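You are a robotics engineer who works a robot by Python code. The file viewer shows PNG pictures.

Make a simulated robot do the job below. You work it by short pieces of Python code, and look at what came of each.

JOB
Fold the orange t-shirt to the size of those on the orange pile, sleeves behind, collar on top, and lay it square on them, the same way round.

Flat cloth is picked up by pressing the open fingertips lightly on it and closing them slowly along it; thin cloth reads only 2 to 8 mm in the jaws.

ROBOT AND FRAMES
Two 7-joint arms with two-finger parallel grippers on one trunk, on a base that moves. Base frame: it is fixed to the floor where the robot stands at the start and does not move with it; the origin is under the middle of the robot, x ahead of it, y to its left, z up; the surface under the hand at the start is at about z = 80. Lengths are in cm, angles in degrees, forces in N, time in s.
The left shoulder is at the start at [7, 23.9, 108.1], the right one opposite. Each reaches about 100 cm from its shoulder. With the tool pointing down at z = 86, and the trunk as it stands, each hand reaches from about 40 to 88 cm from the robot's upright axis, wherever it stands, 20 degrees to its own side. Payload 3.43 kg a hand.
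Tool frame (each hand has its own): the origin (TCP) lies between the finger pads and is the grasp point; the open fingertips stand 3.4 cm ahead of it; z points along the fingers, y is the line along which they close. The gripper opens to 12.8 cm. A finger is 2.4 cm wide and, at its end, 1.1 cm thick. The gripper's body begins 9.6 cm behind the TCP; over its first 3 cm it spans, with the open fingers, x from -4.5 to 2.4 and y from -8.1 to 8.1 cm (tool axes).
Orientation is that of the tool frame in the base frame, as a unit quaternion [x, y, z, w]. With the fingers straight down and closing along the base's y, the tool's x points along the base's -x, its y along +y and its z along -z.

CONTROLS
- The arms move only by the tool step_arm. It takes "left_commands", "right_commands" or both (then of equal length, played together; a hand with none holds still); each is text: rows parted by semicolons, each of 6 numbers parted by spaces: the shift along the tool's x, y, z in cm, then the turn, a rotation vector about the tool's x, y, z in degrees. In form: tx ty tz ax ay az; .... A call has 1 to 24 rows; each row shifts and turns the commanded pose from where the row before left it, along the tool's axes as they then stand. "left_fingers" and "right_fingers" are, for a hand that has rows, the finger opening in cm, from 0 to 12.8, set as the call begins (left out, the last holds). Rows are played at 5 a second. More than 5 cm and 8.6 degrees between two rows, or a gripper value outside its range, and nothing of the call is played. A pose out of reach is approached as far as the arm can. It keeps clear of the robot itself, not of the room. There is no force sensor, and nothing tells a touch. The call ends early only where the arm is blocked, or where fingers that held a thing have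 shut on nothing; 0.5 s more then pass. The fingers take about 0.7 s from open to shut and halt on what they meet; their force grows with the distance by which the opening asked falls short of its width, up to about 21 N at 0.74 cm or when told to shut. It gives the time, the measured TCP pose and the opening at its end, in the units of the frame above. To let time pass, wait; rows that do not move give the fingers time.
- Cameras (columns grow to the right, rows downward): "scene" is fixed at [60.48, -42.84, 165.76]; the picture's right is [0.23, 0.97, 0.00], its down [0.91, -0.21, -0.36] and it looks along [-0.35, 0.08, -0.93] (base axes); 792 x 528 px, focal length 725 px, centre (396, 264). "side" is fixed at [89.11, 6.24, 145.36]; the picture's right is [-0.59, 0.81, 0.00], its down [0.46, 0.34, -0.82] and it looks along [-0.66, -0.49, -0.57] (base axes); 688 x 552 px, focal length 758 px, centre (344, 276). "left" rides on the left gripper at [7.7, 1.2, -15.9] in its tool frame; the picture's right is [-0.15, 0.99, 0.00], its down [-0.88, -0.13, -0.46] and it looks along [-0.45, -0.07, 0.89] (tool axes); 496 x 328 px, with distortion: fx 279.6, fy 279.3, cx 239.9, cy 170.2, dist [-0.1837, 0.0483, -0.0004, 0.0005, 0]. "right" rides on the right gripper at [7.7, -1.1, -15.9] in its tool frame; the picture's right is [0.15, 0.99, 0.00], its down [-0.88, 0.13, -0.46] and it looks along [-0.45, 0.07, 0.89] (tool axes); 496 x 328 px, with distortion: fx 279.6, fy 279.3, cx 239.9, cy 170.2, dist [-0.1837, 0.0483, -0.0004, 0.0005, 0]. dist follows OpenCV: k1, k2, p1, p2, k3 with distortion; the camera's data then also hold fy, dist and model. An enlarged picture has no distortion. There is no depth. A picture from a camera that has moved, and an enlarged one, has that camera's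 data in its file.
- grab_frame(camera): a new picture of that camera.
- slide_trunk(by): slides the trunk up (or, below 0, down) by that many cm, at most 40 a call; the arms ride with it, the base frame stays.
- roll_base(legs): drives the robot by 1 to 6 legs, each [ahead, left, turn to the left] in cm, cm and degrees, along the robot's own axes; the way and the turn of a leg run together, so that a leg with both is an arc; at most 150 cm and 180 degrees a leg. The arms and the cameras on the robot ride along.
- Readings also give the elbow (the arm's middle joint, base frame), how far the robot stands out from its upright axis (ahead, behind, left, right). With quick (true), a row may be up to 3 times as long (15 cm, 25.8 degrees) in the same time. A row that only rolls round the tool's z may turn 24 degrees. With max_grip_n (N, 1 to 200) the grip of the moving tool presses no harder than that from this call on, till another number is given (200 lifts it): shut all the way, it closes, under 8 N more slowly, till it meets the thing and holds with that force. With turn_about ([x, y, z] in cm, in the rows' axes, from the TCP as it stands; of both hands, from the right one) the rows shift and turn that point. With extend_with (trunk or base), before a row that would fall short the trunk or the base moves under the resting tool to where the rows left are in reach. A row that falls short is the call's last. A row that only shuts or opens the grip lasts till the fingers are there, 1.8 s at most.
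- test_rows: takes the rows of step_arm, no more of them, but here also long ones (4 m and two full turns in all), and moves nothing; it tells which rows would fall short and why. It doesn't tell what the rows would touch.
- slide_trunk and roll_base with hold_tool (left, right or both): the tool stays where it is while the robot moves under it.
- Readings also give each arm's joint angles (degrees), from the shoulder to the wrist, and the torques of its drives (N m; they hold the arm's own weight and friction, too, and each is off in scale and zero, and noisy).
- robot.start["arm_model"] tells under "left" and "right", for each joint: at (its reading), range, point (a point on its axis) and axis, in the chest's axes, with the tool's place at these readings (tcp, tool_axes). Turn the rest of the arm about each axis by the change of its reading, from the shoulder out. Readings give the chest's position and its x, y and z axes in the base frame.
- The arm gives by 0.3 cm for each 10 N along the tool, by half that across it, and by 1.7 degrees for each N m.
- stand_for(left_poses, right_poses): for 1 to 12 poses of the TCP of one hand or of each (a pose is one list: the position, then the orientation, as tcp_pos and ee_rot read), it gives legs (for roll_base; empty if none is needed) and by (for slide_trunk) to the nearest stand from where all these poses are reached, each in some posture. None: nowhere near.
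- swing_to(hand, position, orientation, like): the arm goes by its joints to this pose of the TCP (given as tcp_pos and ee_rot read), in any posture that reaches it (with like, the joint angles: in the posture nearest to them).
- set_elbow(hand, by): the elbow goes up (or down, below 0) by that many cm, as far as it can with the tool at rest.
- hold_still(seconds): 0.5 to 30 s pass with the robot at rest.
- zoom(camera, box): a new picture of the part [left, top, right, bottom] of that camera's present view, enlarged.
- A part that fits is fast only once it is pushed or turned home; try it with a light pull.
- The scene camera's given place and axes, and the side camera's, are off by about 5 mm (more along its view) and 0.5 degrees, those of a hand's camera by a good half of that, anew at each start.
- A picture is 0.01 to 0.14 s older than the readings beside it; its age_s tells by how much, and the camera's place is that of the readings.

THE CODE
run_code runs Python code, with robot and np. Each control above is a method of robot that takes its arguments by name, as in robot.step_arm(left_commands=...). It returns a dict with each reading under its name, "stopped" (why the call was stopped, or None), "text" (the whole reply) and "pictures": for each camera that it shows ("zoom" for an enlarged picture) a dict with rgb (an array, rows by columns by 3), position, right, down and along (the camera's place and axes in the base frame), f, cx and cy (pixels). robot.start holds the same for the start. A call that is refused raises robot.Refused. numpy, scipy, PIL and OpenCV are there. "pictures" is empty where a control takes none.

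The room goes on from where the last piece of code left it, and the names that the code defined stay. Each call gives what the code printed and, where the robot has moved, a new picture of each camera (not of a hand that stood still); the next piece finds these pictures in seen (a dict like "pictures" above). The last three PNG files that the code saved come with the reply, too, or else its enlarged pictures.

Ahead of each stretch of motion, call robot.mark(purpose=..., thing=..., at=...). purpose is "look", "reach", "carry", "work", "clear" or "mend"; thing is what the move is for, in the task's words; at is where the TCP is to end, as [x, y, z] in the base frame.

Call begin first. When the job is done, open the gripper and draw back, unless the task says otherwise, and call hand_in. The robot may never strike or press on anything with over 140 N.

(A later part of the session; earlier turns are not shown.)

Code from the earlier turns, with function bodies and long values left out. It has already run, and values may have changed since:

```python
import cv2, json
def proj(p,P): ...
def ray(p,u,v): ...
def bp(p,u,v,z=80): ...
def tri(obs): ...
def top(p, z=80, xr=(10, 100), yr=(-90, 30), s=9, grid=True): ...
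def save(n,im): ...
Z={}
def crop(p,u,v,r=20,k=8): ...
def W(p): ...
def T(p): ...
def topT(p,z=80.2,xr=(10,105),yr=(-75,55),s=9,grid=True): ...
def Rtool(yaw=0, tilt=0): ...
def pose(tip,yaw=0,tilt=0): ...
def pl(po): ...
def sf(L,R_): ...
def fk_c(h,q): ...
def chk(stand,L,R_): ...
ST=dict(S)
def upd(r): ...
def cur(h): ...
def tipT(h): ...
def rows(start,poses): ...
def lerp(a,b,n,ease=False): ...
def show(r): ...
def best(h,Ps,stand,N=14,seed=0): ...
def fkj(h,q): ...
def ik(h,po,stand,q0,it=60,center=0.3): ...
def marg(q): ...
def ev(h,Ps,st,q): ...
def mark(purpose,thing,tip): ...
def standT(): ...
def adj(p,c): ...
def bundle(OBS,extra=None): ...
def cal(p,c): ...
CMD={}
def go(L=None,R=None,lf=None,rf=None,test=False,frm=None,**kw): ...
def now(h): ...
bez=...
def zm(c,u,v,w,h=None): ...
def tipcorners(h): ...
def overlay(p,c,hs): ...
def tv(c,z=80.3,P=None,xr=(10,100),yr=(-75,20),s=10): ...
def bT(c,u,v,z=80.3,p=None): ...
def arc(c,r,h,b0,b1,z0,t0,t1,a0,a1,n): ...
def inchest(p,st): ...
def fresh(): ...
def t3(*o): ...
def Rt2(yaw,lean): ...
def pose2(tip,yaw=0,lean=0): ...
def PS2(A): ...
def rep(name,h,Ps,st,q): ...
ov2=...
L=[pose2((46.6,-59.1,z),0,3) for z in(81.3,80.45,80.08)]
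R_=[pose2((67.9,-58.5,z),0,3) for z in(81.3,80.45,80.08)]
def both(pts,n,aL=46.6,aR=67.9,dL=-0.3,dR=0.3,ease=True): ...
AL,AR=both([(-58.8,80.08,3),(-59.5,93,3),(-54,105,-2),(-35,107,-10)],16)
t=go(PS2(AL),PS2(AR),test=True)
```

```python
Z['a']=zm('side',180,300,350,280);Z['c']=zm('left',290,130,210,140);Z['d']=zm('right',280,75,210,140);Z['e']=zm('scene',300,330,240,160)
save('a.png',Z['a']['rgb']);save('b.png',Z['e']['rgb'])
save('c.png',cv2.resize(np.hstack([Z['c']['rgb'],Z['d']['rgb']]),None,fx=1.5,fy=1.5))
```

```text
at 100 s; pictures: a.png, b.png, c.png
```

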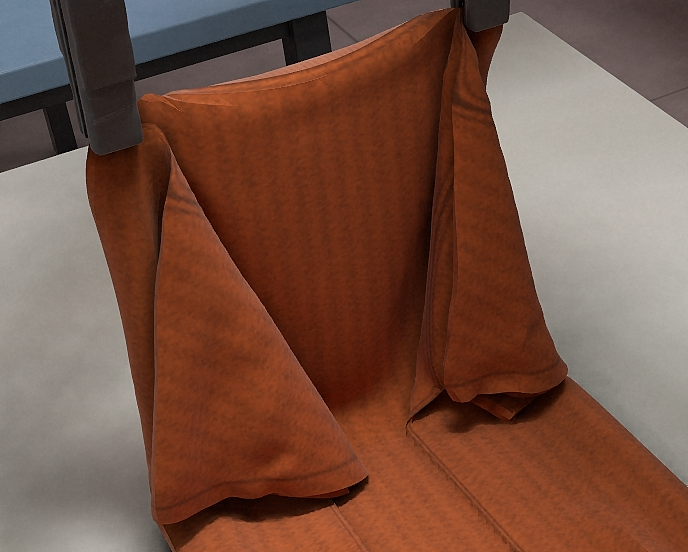

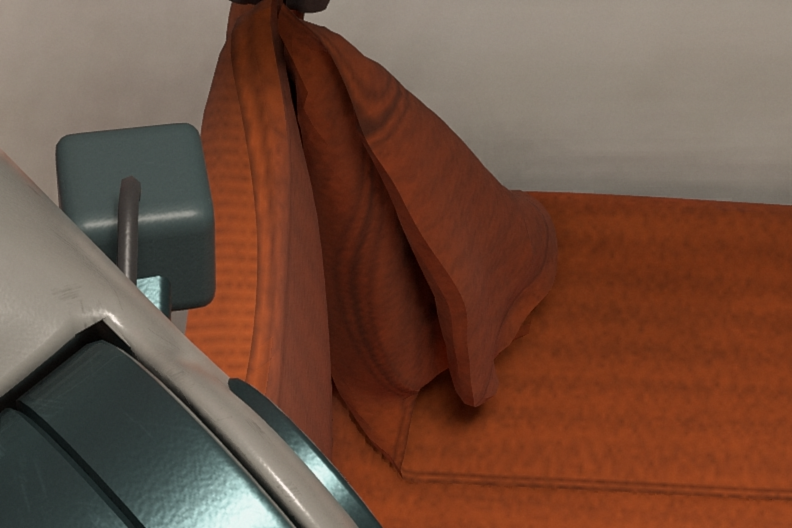

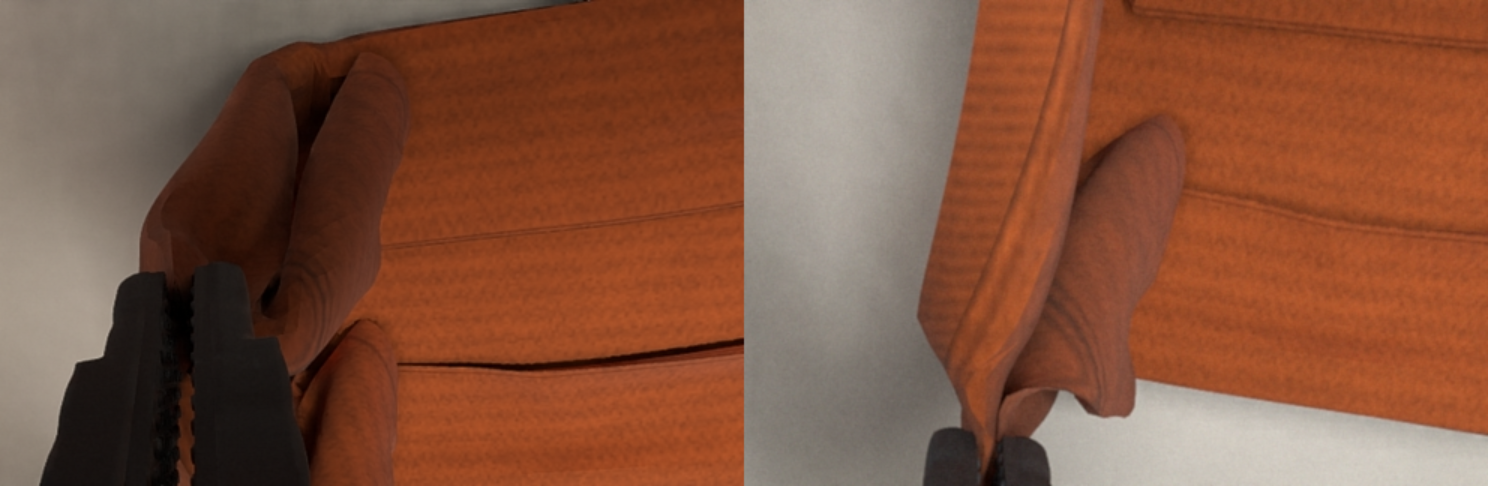

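```python
qL=np.array(ST['left_joint angles']);qR=np.array(ST['right_joint angles'])
way=[(-35,107,-10),(-25,106,-18),(-14,96,-32),(-2,84.3,-45),(4,88,-40),(0,81,-9)]
res=[]
for hd in(-10,0,10,20):
  for a0 in(6,10,14):
    for b0 in(-16,-12,-8,-4,0,4):
        st=(a0,b0,hd,120)
        oL=ev('left',[pose2((46.6,b,z),0,l) for b,z,l in way],st,qL);oR=ev('right',[pose2((67.9,b,z),0,l) for b,z,l in way],st,qR)
        e=max(x[1] for x in oL+oR)
        if e<0.2: res.append((min(marg(x[0]) for x in oL+oR),st,[int(marg(x[0])) for x in oL],[int(marg(x[0])) for x in oR]))
for x in sorted(res,reverse=True)[:12]: print(x)
```

```text
(np.float64(2.0505024459397667), (14, -12, 10, 120), [4, 21, 2, 5, 3, 3], [18, 20, 19, 6, 2, 29])
(np.float64(1.711509155625027), (10, -16, 20, 120), [1, 19, 13, 19, 18, 16], [15, 18, 17, 7, 6, 31])
(np.float64(1.5668998428508552), (14, -16, 20, 120), [1, 18, 7, 13, 12, 9], [15, 19, 18, 8, 7, 31])
(np.float64(1.4167456865229298), (6, -16, 20, 120), [1, 19, 20, 26, 25, 23], [15, 17, 16, 5, 3, 30])
(np.float64(1.0), (10, -4, 0, 120), [3, 20, 7, 4, 1, 7], [20, 20, 19, 4, 1, 26])
(np.float64(1.0), (10, -12, 10, 120), [4, 22, 8, 11, 9, 10], [18, 20, 18, 5, 1, 29])
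at 100 s; pictures: none, as the robot has not moved
```

```python
way=[(-26,107,-10),(-14,96,-30),(-2,84.3,-45),(4,88,-40),(0,81,-9),(5,95,0)]
res=[]
for hd in(0,10,20):
  for a0 in(2,6,10):
    for b0 in(-12,-8,-4,0,4,8):
        st=(a0,b0,hd,120)
        oL=ev('left',[pose2((46.6,b,z),0,l) for b,z,l in way],st,qL);oR=ev('right',[pose2((67.9,b,z),0,l) for b,z,l in way],st,qR)
        e=max(x[1] for x in oL+oR)
        if e<0.2: res.append((int(min(marg(x[0]) for x in oL+oR)),st,[int(marg(x[0])) for x in oL],[int(marg(x[0])) for x in oR]))
for x in sorted(res,reverse=True)[:14]: print(x)
print([x[0].round(0) for x in ev('right',[pose2((67.9,b,z),0,l) for b,z,l in way],(8,0,0,120),qR)])
print([x[0].round(0) for x in ev('left',[pose2((46.6,b,z),0,l) for b,z,l in way],(8,0,0,120),qL)])
```

```text
(8, (10, -12, 20, 120), [8, 16, 18, 16, 17, 13], [18, 18, 9, 9, 31, 31])
(7, (10, -8, 10, 120), [11, 11, 11, 8, 12, 8], [20, 19, 8, 7, 31, 32])
(7, (6, -12, 20, 120), [8, 23, 25, 23, 24, 20], [18, 17, 8, 7, 31, 31])
(6, (10, -4, 10, 120), [6, 15, 11, 7, 14, 10], [19, 19, 11, 10, 31, 32])
(6, (6, -4, 10, 120), [6, 21, 18, 14, 21, 17], [19, 18, 9, 9, 31, 31])
(6, (2, -4, 10, 120), [6, 28, 24, 21, 27, 24], [19, 17, 8, 7, 30, 30])
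(5, (6, 4, 0, 120), [5, 22, 13, 8, 20, 16], [20, 19, 10, 9, 31, 31])
(5, (6, -8, 10, 120), [11, 18, 17, 14, 18, 14], [20, 18, 7, 5, 30, 30])
(5, (2, 4, 0, 120), [5, 28, 19, 15, 26, 22], [20, 18, 9, 7, 30, 30])
(5, (2, -12, 20, 120), [7, 30, 32, 30, 31, 28], [17, 16, 6, 5, 30, 30])
(3, (10, -8, 20, 120), [3, 19, 18, 15, 19, 15], [16, 18, 11, 11, 31, 32])
(3, (6, 0, 0, 120), [11, 18, 11, 7, 17, 13], [21, 19, 8, 3, 30, 30])
(2, (10, 4, 0, 120), [4, 17, 7, 2, 15, 11], [20, 20, 11, 10, 31, 32])
(2, (6, -8, 20, 120), [2, 25, 25, 22, 26, 22], [16, 17, 10, 10, 31, 31])
[array([ 117.,   39., -109.,  100.,  105.,  -94.,   57.]), array([ 108.,   12., -117.,   93.,  100.,  -95.,   75.]), array([  90.,  -14., -121.,   63.,   93., -106.,   74.]), array([  92.,  -18., -117.,   58.,   96., -106.,   72.]), array([  86.,    8., -104.,   85.,   85.,  -84.,   78.]), array([ 98.,   9., -98.,  88.,  98., -83.,  78.])]
[array([114., -12., -91.,  95., -69.,  72., -74.]), array([  94.,   14.,  -96.,  129., -104.,   57.,  -61.]), array([  61.,   43.,  -89.,  135., -120.,   47.,  -88.]), array([  64.,   50.,  -83.,  140., -109.,   54.,  -92.]), array([  77.,   22., -100.,  130., -111.,   79.,  -70.]), array([102.,  22., -99., 134., -85.,  79., -69.])]
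at 100 s; pictures: none, as the robot has not moved
```

```python
mark('work','fold the collar half of the orange t-shirt over the hem half',(67.9,-26,107))
r=upd(robot.roll_base(legs=[[0,9,0]]));show(r);print(standT());CMD.clear()
if not r['stopped']:
    st=standT()
    r=upd(robot.roll_base(legs=[[4-st[0],3-st[1],0]],hold_tool='both'));show(r);print(standT())
F=fresh();save('b.png',tv('scene',80.6,F))
```

```text
t 101.6 stopped None
left tipT [ 46.4  -26.52 107.07] open 0.54 q [112.5, 21.5, -96.9, 107.7, -68.7, 75.6, -96.8] tq [23.59, -1.96, 10.39, -3.28, 0.02, -0.13, 0.12] elbT [ 39.  11. 136.]
right tipT [ 67.79 -25.86 107.01] open 0.42 q [105.4, -2.4, -99.4, 46.7, 100.9, -100.6, 48.1] tq [31.28, 2.89, 7.41, -2.8, -0.15, -0.1, 0.22] elbT [ 43. -44. 131.]
base [-13.15, -22.68, -17.3] chest [-12.95, -22.94, 120.12] out [79.0, 30.0, 43.0, 30.0]
(np.float64(-5.4978877568574624), np.float64(-25.63353526560464), 0.6999999999999993, 120.12)
t 108.2 stopped None
left tipT [ 46.46 -26.58 107.03] open 0.54 q [114.0, -16.5, -92.9, 83.2, -67.4, 73.7, -82.7] tq [20.35, 4.85, 10.24, -3.05, -0.15, -0.29, 0.14] elbT [ 47.  12. 136.]
right tipT [ 67.74 -25.81 106.99] open 0.42 q [110.0, 39.7, -99.9, 92.5, 98.7, -100.1, 51.6] tq [25.68, -2.85, 10.24, -2.82, -0.17, -0.18, 0.22] elbT [ 44. -46. 132.]
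base [3.95, 1.73, -17.0] chest [4.44, 1.2, 120.18] out [69.0, 30.0, 31.0, 57.0]
(np.float64(3.2220738390971975), np.float64(2.865944900971658), 1.0, 120.18)
at 108 s; pictures: scene, right, left, side, b.png
```

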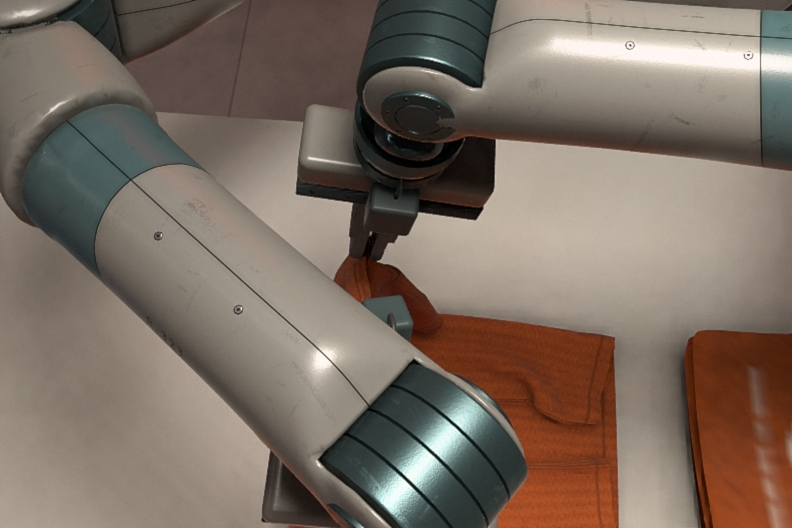

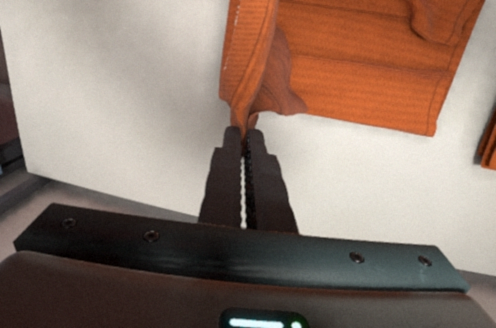

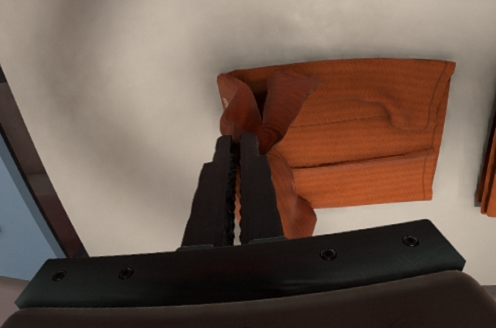

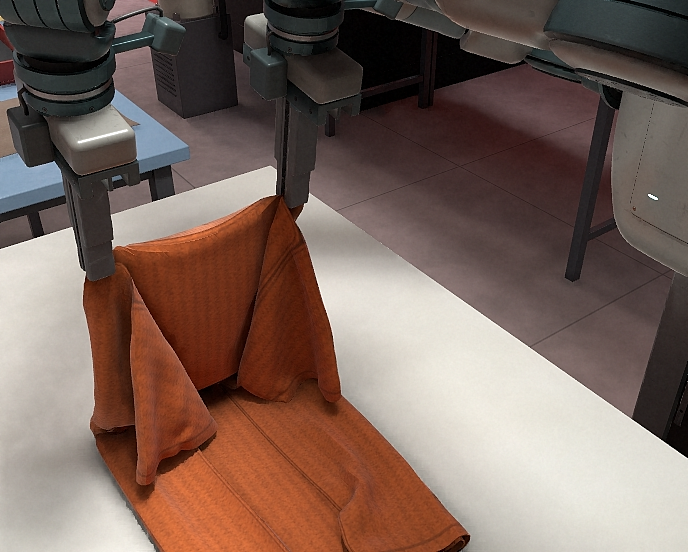

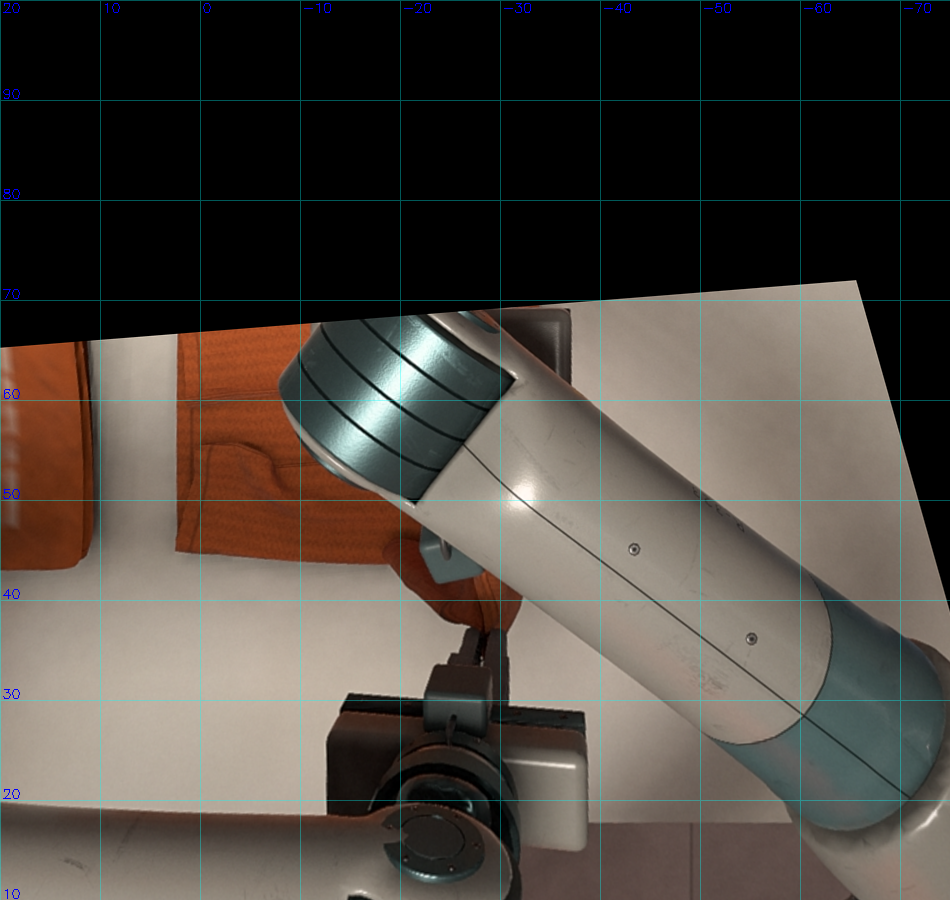

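```python
Z['a']=zm('side',215,350,350,280);Z['c']=zm('left',280,150,300,200);Z['d']=zm('right',290,75,210,140)
save('a.png',cv2.resize(Z['a']['rgb'],None,fx=1.5,fy=1.5))
save('c.png',cv2.resize(Z['c']['rgb'],None,fx=2,fy=2));save('d.png',cv2.resize(Z['d']['rgb'],None,fx=2,fy=2))
```

```text
at 109 s; pictures: a.png, c.png, d.png
```

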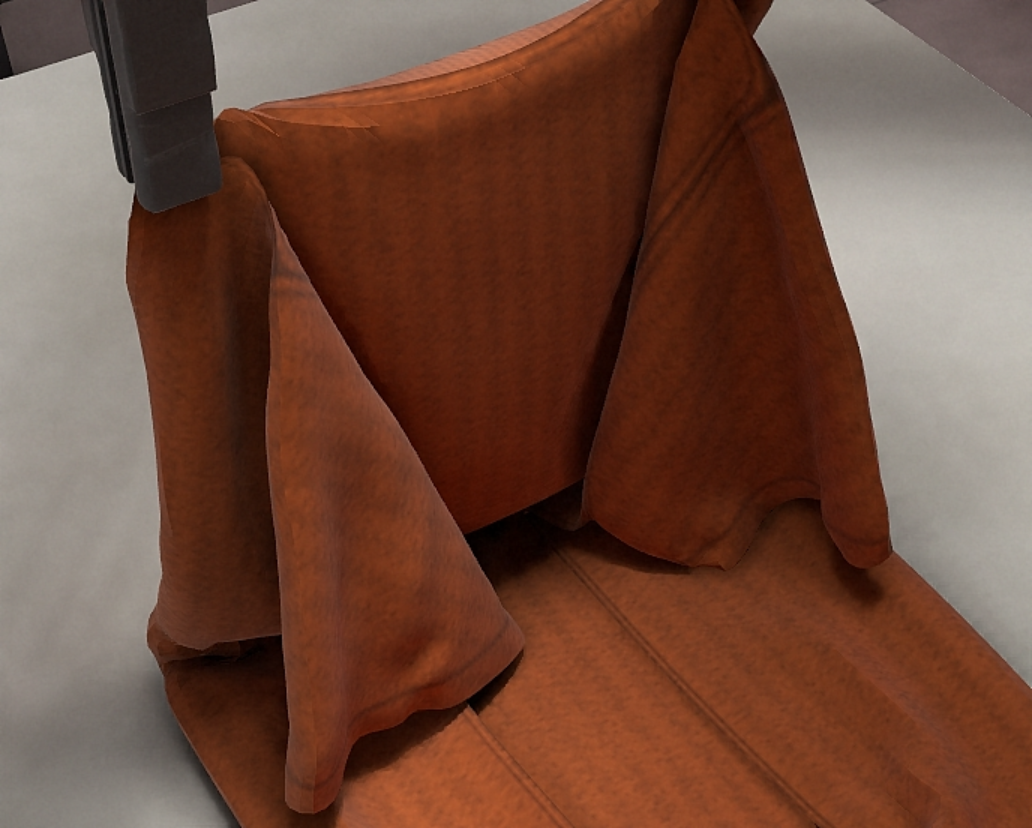

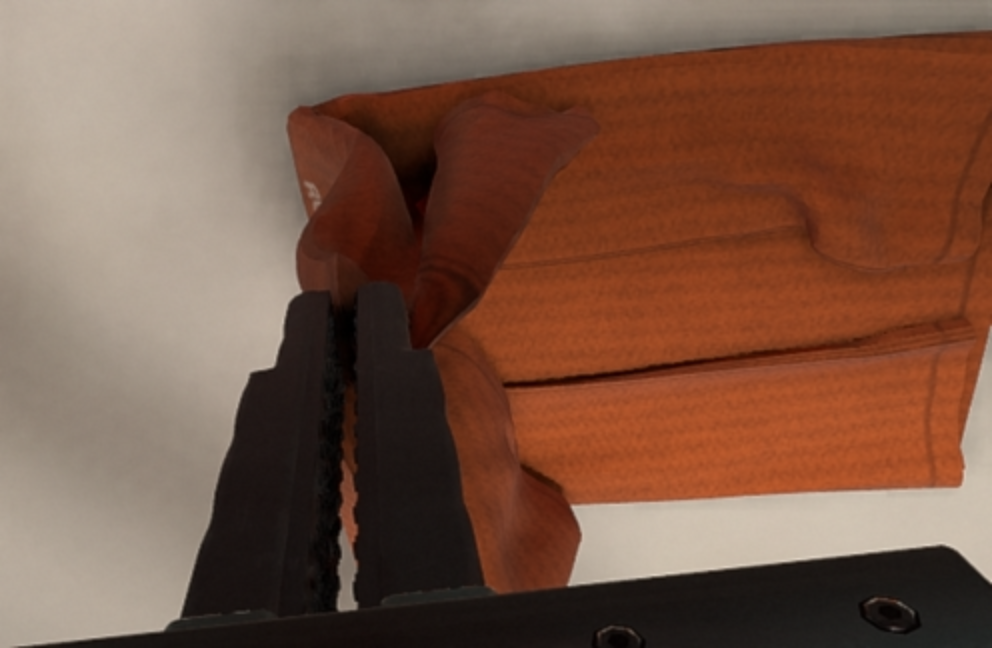

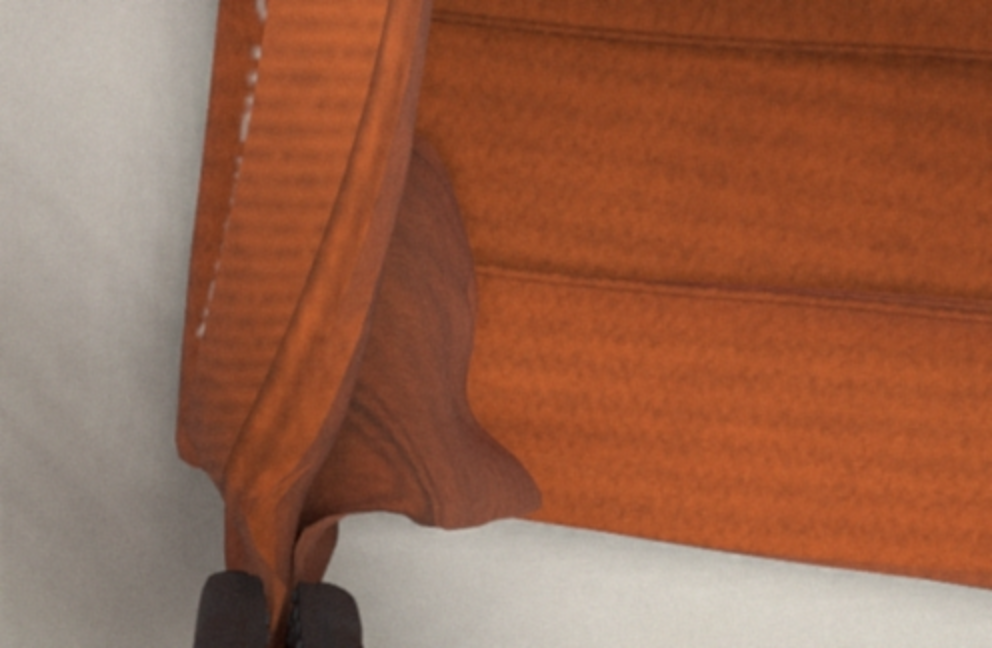

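```python
print('near tip',t3((Z['a'],'side',868/1.5,566/1.5),(Z['c'],'left',598/2,127/2)))
print('near cuff mid',t3((Z['a'],'side',720/1.5,566/1.5),(Z['c'],'left',480/2,96/2)))
print('far tip',t3((Z['a'],'side',310/1.5,812/1.5),(Z['d'],'right',540/2,500/2),(Z['c'],'left',580/2,535/2)))
print('far inner',t3((Z['a'],'side',523/1.5,645/1.5),(Z['d'],'right',425/2,148/2)))
print('near fold corner',bT('left',290/2,112/2,81.8,Z['c']),'far fold corner',bT('side',150/1.5,640/1.5,81.8,Z['a']))
print('hem',bT('left',961/2,485/2,80.8,Z['c']),bT('scene',614,337,80.8))
print('far edge',[bT('left',u/2,v/2,80.8,Z['c']) for u,v in((600,503),(800,493))],[bT('side',u/1.5,v/1.5,80.7,Z['a']) for u,v in((168,700),(240,825))])
print('near edge',[bT('left',u/2,v/2,80.8,Z['c']) for u,v in((400,90),(600,58),(800,42))])
```

```text
near tip (array([ 46.69, -18.48,  83.91]), [[np.float64(4.0), np.float64(0.5)], [np.float64(-1.6), np.float64(2.2)]])
near cuff mid (array([ 47.03, -25.46,  78.28]), [[np.float64(35.6), np.float64(4.1)], [np.float64(-11.1), np.float64(18.5)]])
far tip (array([ 69.58, -19.47,  85.12]), [[np.float64(-1.2), np.float64(-5.7)], [np.float64(-1.2), np.float64(6.6)], [np.float64(1.4), np.float64(-4.2)]])
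far inner (array([ 58.47, -26.13,  80.31]), [[np.float64(-1.7), np.float64(0.3)], [np.float64(0.8), np.float64(-1.3)]])
near fold corner [ 44.29 -34.01  81.8 ] far fold corner [ 70.56 -33.48  81.8 ]
hem [70.13  2.51 80.8 ] [45.06  2.48 80.8 ]
far edge [array([ 70.99, -18.08,  80.8 ]), array([70.49, -6.18, 80.8 ])] [array([ 70.92, -31.18,  80.7 ]), array([ 71.01, -23.87,  80.7 ])]
near edge [array([ 44.02, -28.12,  80.8 ]), array([ 43.75, -17.93,  80.8 ]), array([44.22, -8.73, 80.8 ])]
at 109 s; pictures: none, as the robot has not moved
```

```python
AL,AR=both([(-26.2,107,-10),(-26.5,101,-20),(-21,97,-28),(-15,94,-33)],10,46.6,67.8)
k=np.sin(np.linspace(0,np.pi,11)[1:]*0.85)
AL[:,0]+=1.0*k;AR[:,0]-=1.2*k
t=go(PS2(AL),PS2(AR),test=True)
if 'every row' in t['text']:
    mark('work','fold the collar half of the orange t-shirt over the hem half',AR[-1][:3])
    r=go(PS2(AL),PS2(AR))
    Z['a']=zm('side',240,400,380,304);save('a.png',cv2.resize(Z['a']['rgb'],None,fx=1.5,fy=1.5))
```

```text
every row is in reach
t 112.2 stopped None
left tipT [ 47.17 -15.14  93.98] open 0.51 q [98.8, 10.0, -104.8, 117.8, -101.0, 42.9, -67.5] tq [23.42, -0.75, 10.82, -0.44, -0.31, -0.58, 0.15] elbT [ 52.  32. 126.]
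right tipT [ 67.32 -14.54  94.  ] open 0.42 q [101.7, 14.7, -113.5, 87.5, 91.2, -101.5, 70.1] tq [28.3, 0.56, 9.36, -2.98, -0.17, -0.67, 0.19] elbT [ 52. -29. 128.]
base [3.94, 1.73, -17.0] chest [4.57, 1.4, 120.16] out [69.0, 30.0, 36.0, 40.0]
at 112 s; pictures: scene, right, left, side, a.png
```

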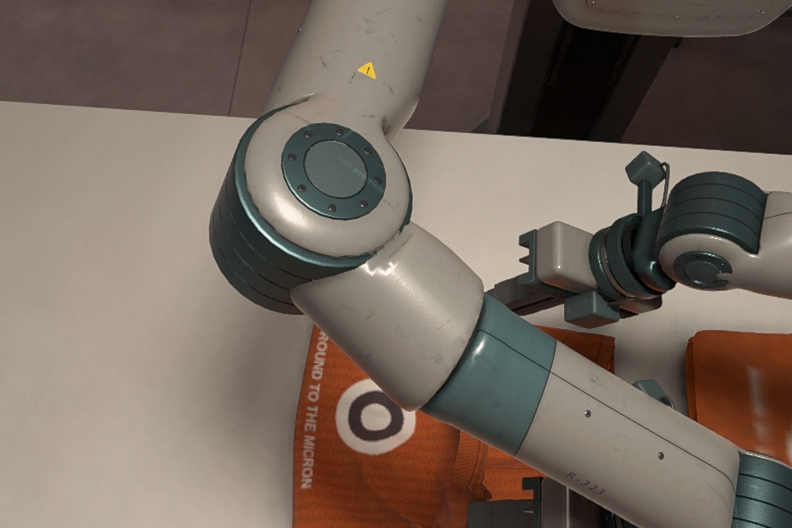

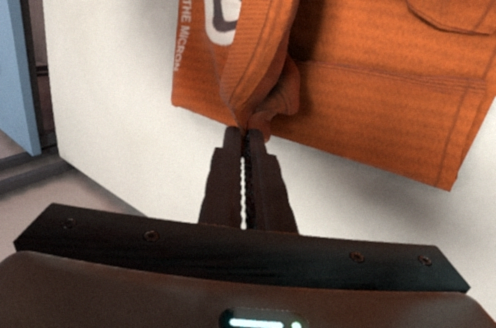

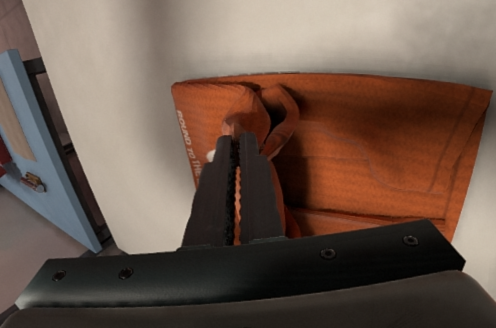

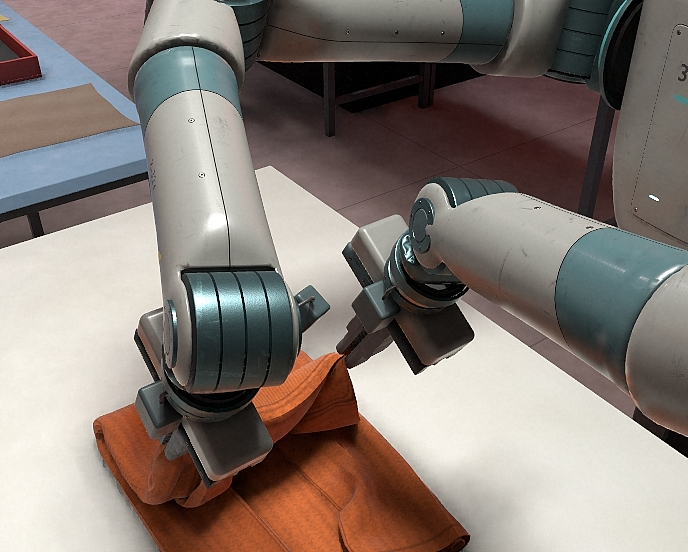

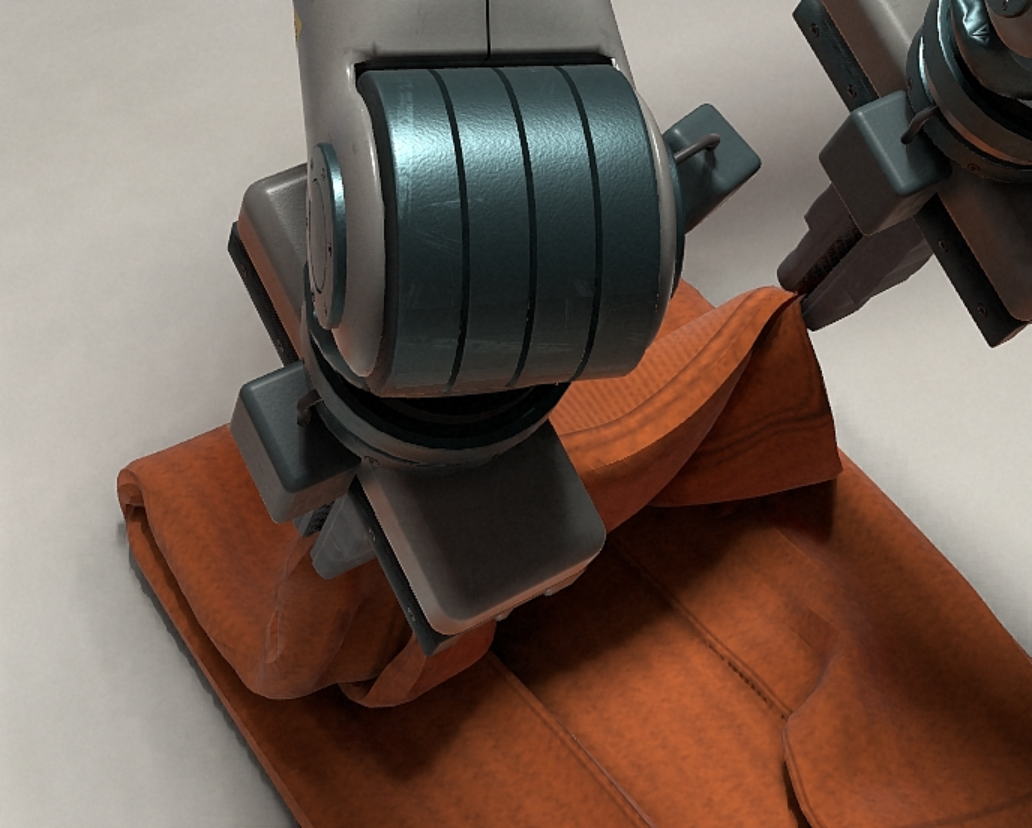

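```python
print([bT('scene',u,v,81.8) for u,v in((293,520),(294,460),(298,400),(310,335))])
print(bT('left',172,86,81.8),bT('right',172,104,81.8),bT('side',93,425,82))
print('hem',bT('left',492,90,80.8),bT('right',451,190,80.8),bT('scene',614,337,80.8))
save('c.png',np.hstack([tv('left',81.5,xr=(35,80),yr=(-45,15)),tv('right',81.5,xr=(35,80),yr=(-45,15))]))
```

```text
[array([ 68.8 , -33.26,  81.8 ]), array([ 62.49, -33.97,  81.8 ]), array([ 55.78, -34.38,  81.8 ]), array([ 47.97, -33.94,  81.8 ])]
[ 44.64 -34.01  81.8 ] [ 70.83 -34.29  81.8 ] [ 70.29 -33.33  82.  ]
hem [45.29  2.3  80.8 ] [69.83  2.36 80.8 ] [45.06  2.48 80.8 ]
at 112 s; pictures: c.png
```

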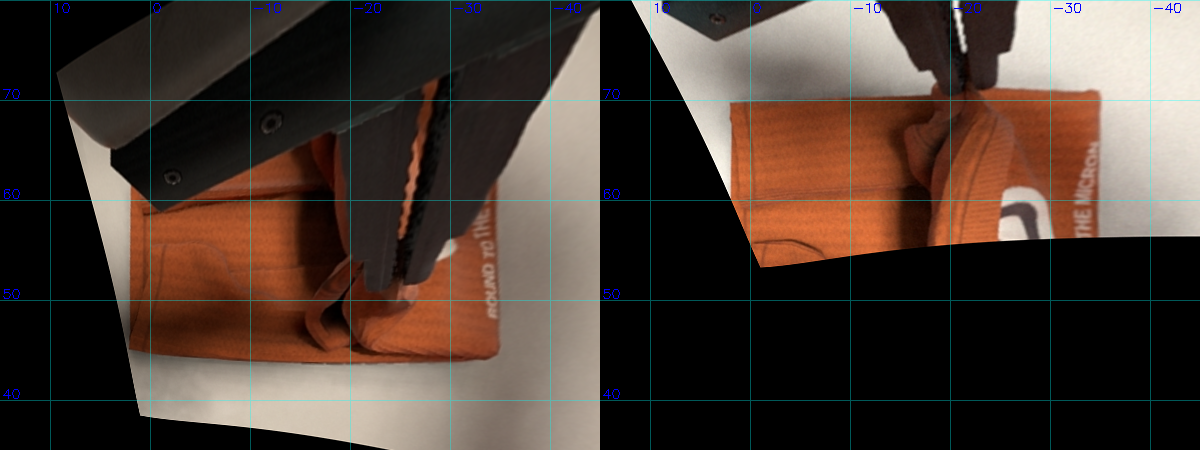

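```python
AL,AR=both([(-15,94,-33),(-10,89,-41),(-6,85.2,-46),(-3.2,84.5,-46)],8,46.6,67.8)
AL[:,0]+=np.linspace(0.4,0,8);AR[:,0]-=np.linspace(0.5,-0.1,8)
t=go(PS2(AL),PS2(AR),test=True)
if 'every row' in t['text']:
    mark('work','fold the collar half of the orange t-shirt over the hem half',AR[-1][:3])
    r=go(PS2(AL),PS2(AR))
    F=fresh()
    save('b.png',tv('scene',82,F,xr=(30,80),yr=(-45,25),s=14))
    save('c.png',np.hstack([tv('left',82,F,xr=(35,80),yr=(-45,15)),tv('right',82,F,xr=(35,80),yr=(-45,15))]))
```

```text
every row is in reach
t 115.1 stopped None
left tipT [46.63 -3.35 84.45] open 0.51 q [83.4, 32.7, -112.9, 126.1, -122.6, 27.0, -74.7] tq [20.29, -1.88, 9.7, 2.47, -0.18, -0.79, 0.13] elbT [ 47.  48. 115.]
right tipT [68.08 -2.77 84.47] open 0.42 q [88.4, -10.2, -120.0, 58.0, 87.1, -106.7, 67.7] tq [29.77, 0.76, 7.28, -2.76, -0.36, -0.72, 0.16] elbT [ 52. -10. 117.]
base [3.94, 1.73, -17.0] chest [4.6, 1.55, 120.18] out [70.0, 30.0, 53.0, 31.0]
at 115 s; pictures: scene, right, left, side, b.png, c.png
```

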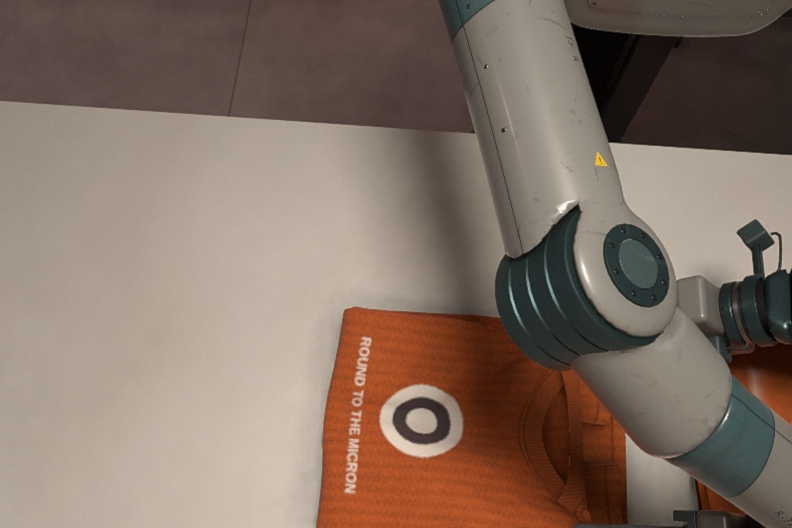

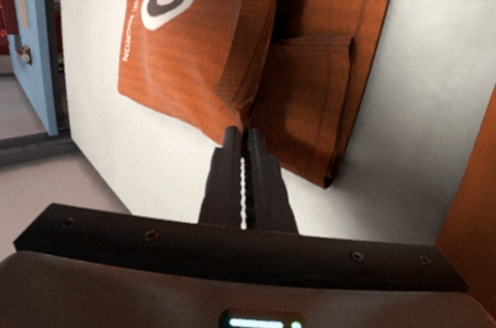

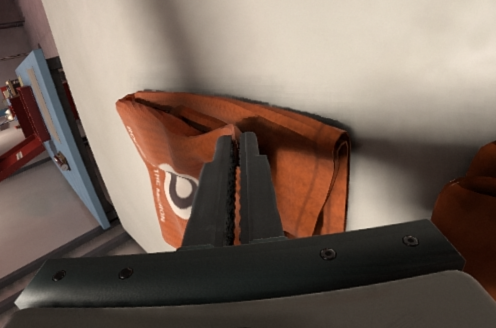

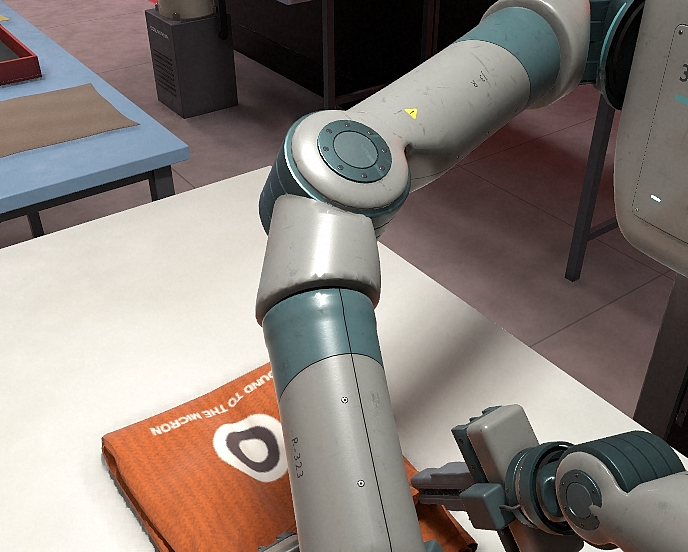

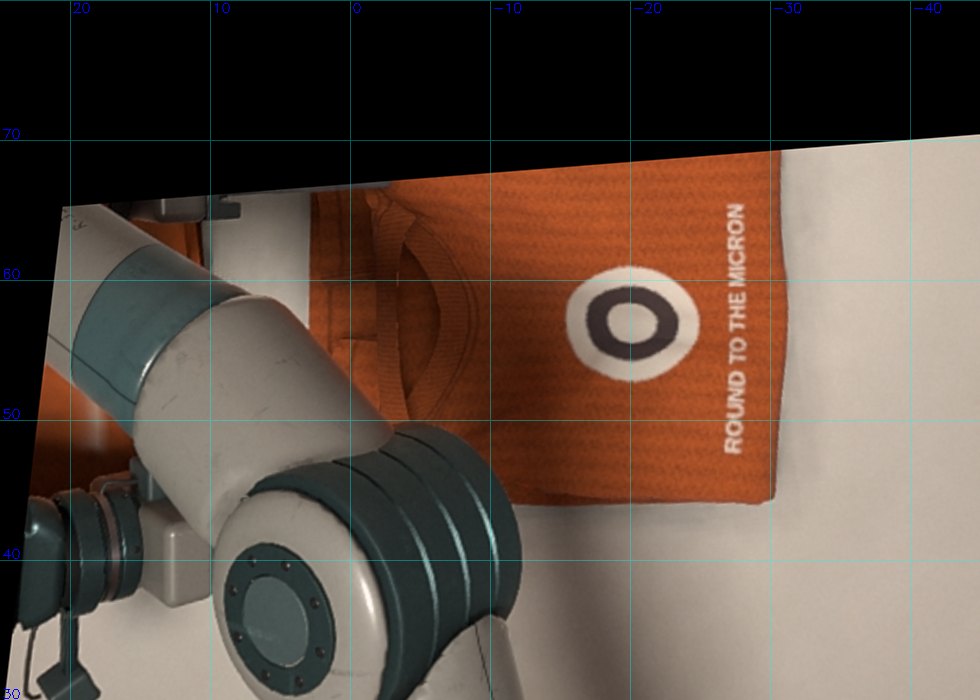

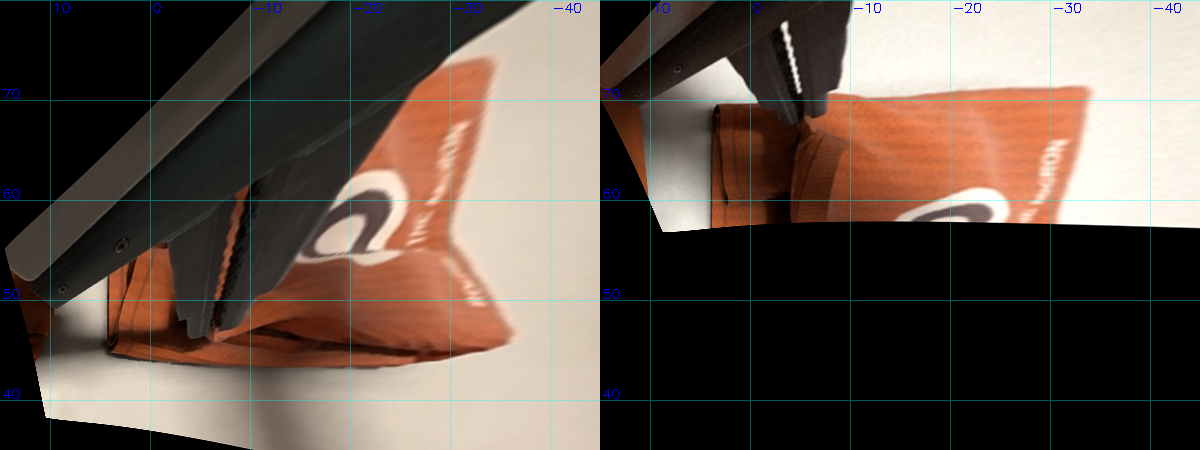

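```python
Z['a']=zm('scene',480,415,336,224);Z['b']=zm('side',200,450,250,200);Z['c']=zm('left',230,160,270,180);Z['d']=zm('right',240,100,300,200)
save('a.png',np.hstack([Z['a']['rgb'],Z['b']['rgb'][:528]]))
save('c.png',cv2.resize(np.hstack([Z['c']['rgb'],Z['d']['rgb']]),None,fx=1.5,fy=1.5))
print('hem',bT('scene',626,440,80.4),bT('scene',628,505,80.6),bT('left',350,132,81),bT('right',328,187,80.6),bT('side',476,545,81))
print('logo',t3((seen['scene'],'scene',421,420),(seen['side'],'side',254,449)))
print('R',t3((seen['scene'],'scene',365,340),(seen['left'],'left',129,128)),'N',t3((seen['scene'],'scene',350,490),(seen['side'],'side',154,431),(seen['right'],'right',125,56)))
```

```text
hem [57.14  3.59 80.4 ] [64.28  3.49 80.6 ] [45.3   3.86 81.  ] [70.12  3.02 80.6 ] [45.4   3.46 81.  ]
logo (array([ 56.85, -20.07,  81.16]), [[np.float64(-0.0), np.float64(0.1)], [np.float64(0.0), np.float64(-0.0)]])
R (array([ 48.54, -27.24,  83.71]), [[np.float64(-0.1), np.float64(-0.4)], [np.float64(0.2), np.float64(0.2)]]) N (array([ 65.23, -27.31,  83.2 ]), [[np.float64(-0.0), np.float64(-0.6)], [np.float64(0.6), np.float64(-1.1)], [np.float64(0.7), np.float64(1.3)]])
at 119 s; pictures: a.png, c.png
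```

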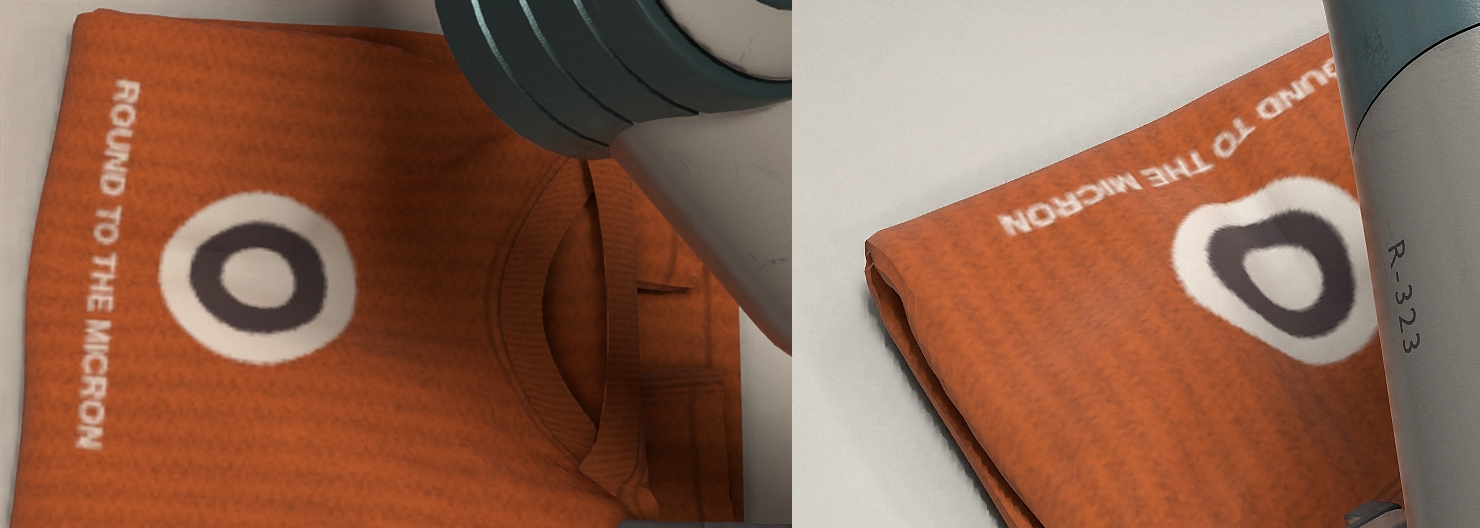

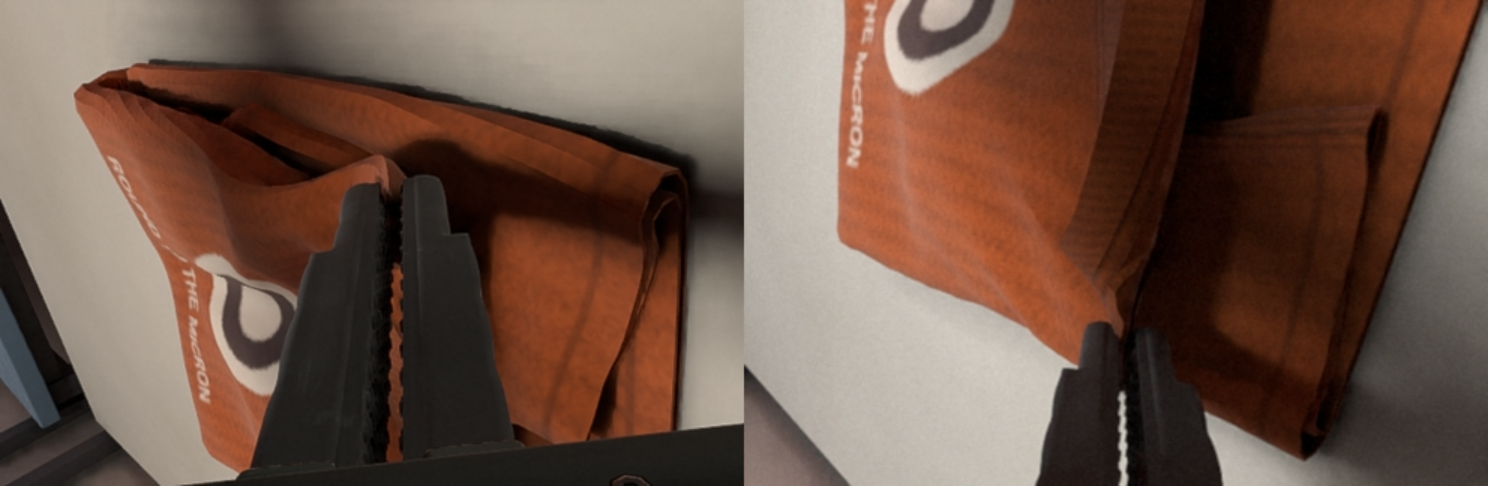

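```python
pts=np.array([(-3.2,84.5,-46),(-4.4,86.5,-44),(-5.2,89,-42),(-5.2,91.7,-40),(-4.5,93.9,-39),(-3.2,95,-39),(-1.9,94.6,-39),(-0.9,93,-40),(0,90.8,-42),(0.8,88.5,-44),(1.5,86.4,-45),(2.0,84.8,-46)])[1:]
AL=np.array([[46.6,b-0.3,z,0,l] for b,z,l in pts]);AR=np.array([[68.1,b+0.3,z,0,l] for b,z,l in pts])
t=go(PS2(AL),PS2(AR),test=True)
if 'every row' in t['text']:
    mark('work','set the length of the folded orange t-shirt',AR[-1][:3])
    r=go(PS2(AL),PS2(AR))
    F=fresh()
    save('b.png',tv('scene',82,F,xr=(30,80),yr=(-45,25),s=14))
    Z['c']=zm('left',230,160,270,180);Z['d']=zm('right',240,100,300,200)
    save('c.png',cv2.resize(np.hstack([Z['c']['rgb'],Z['d']['rgb']]),None,fx=1.5,fy=1.5))
```

```text
every row is in reach
t 125.8 stopped None
left tipT [46.65  1.83 84.76] open 0.51 q [86.4, 39.8, -116.4, 128.2, -115.1, 23.6, -84.9] tq [20.56, -2.11, 9.43, 2.5, 0.03, -0.72, 0.1] elbT [ 44.  52. 116.]
right tipT [68.27  2.41 84.73] open 0.42 q [87.0, -19.0, -122.8, 44.8, 89.9, -107.0, 62.3] tq [28.98, 0.4, 5.9, -3.72, -0.38, -0.62, 0.15] elbT [ 50.  -4. 116.]
base [3.94, 1.73, -17.0] chest [4.58, 1.62, 120.09] out [71.0, 30.0, 57.0, 31.0]
at 126 s; pictures: scene, right, left, side, b.png, c.png
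```

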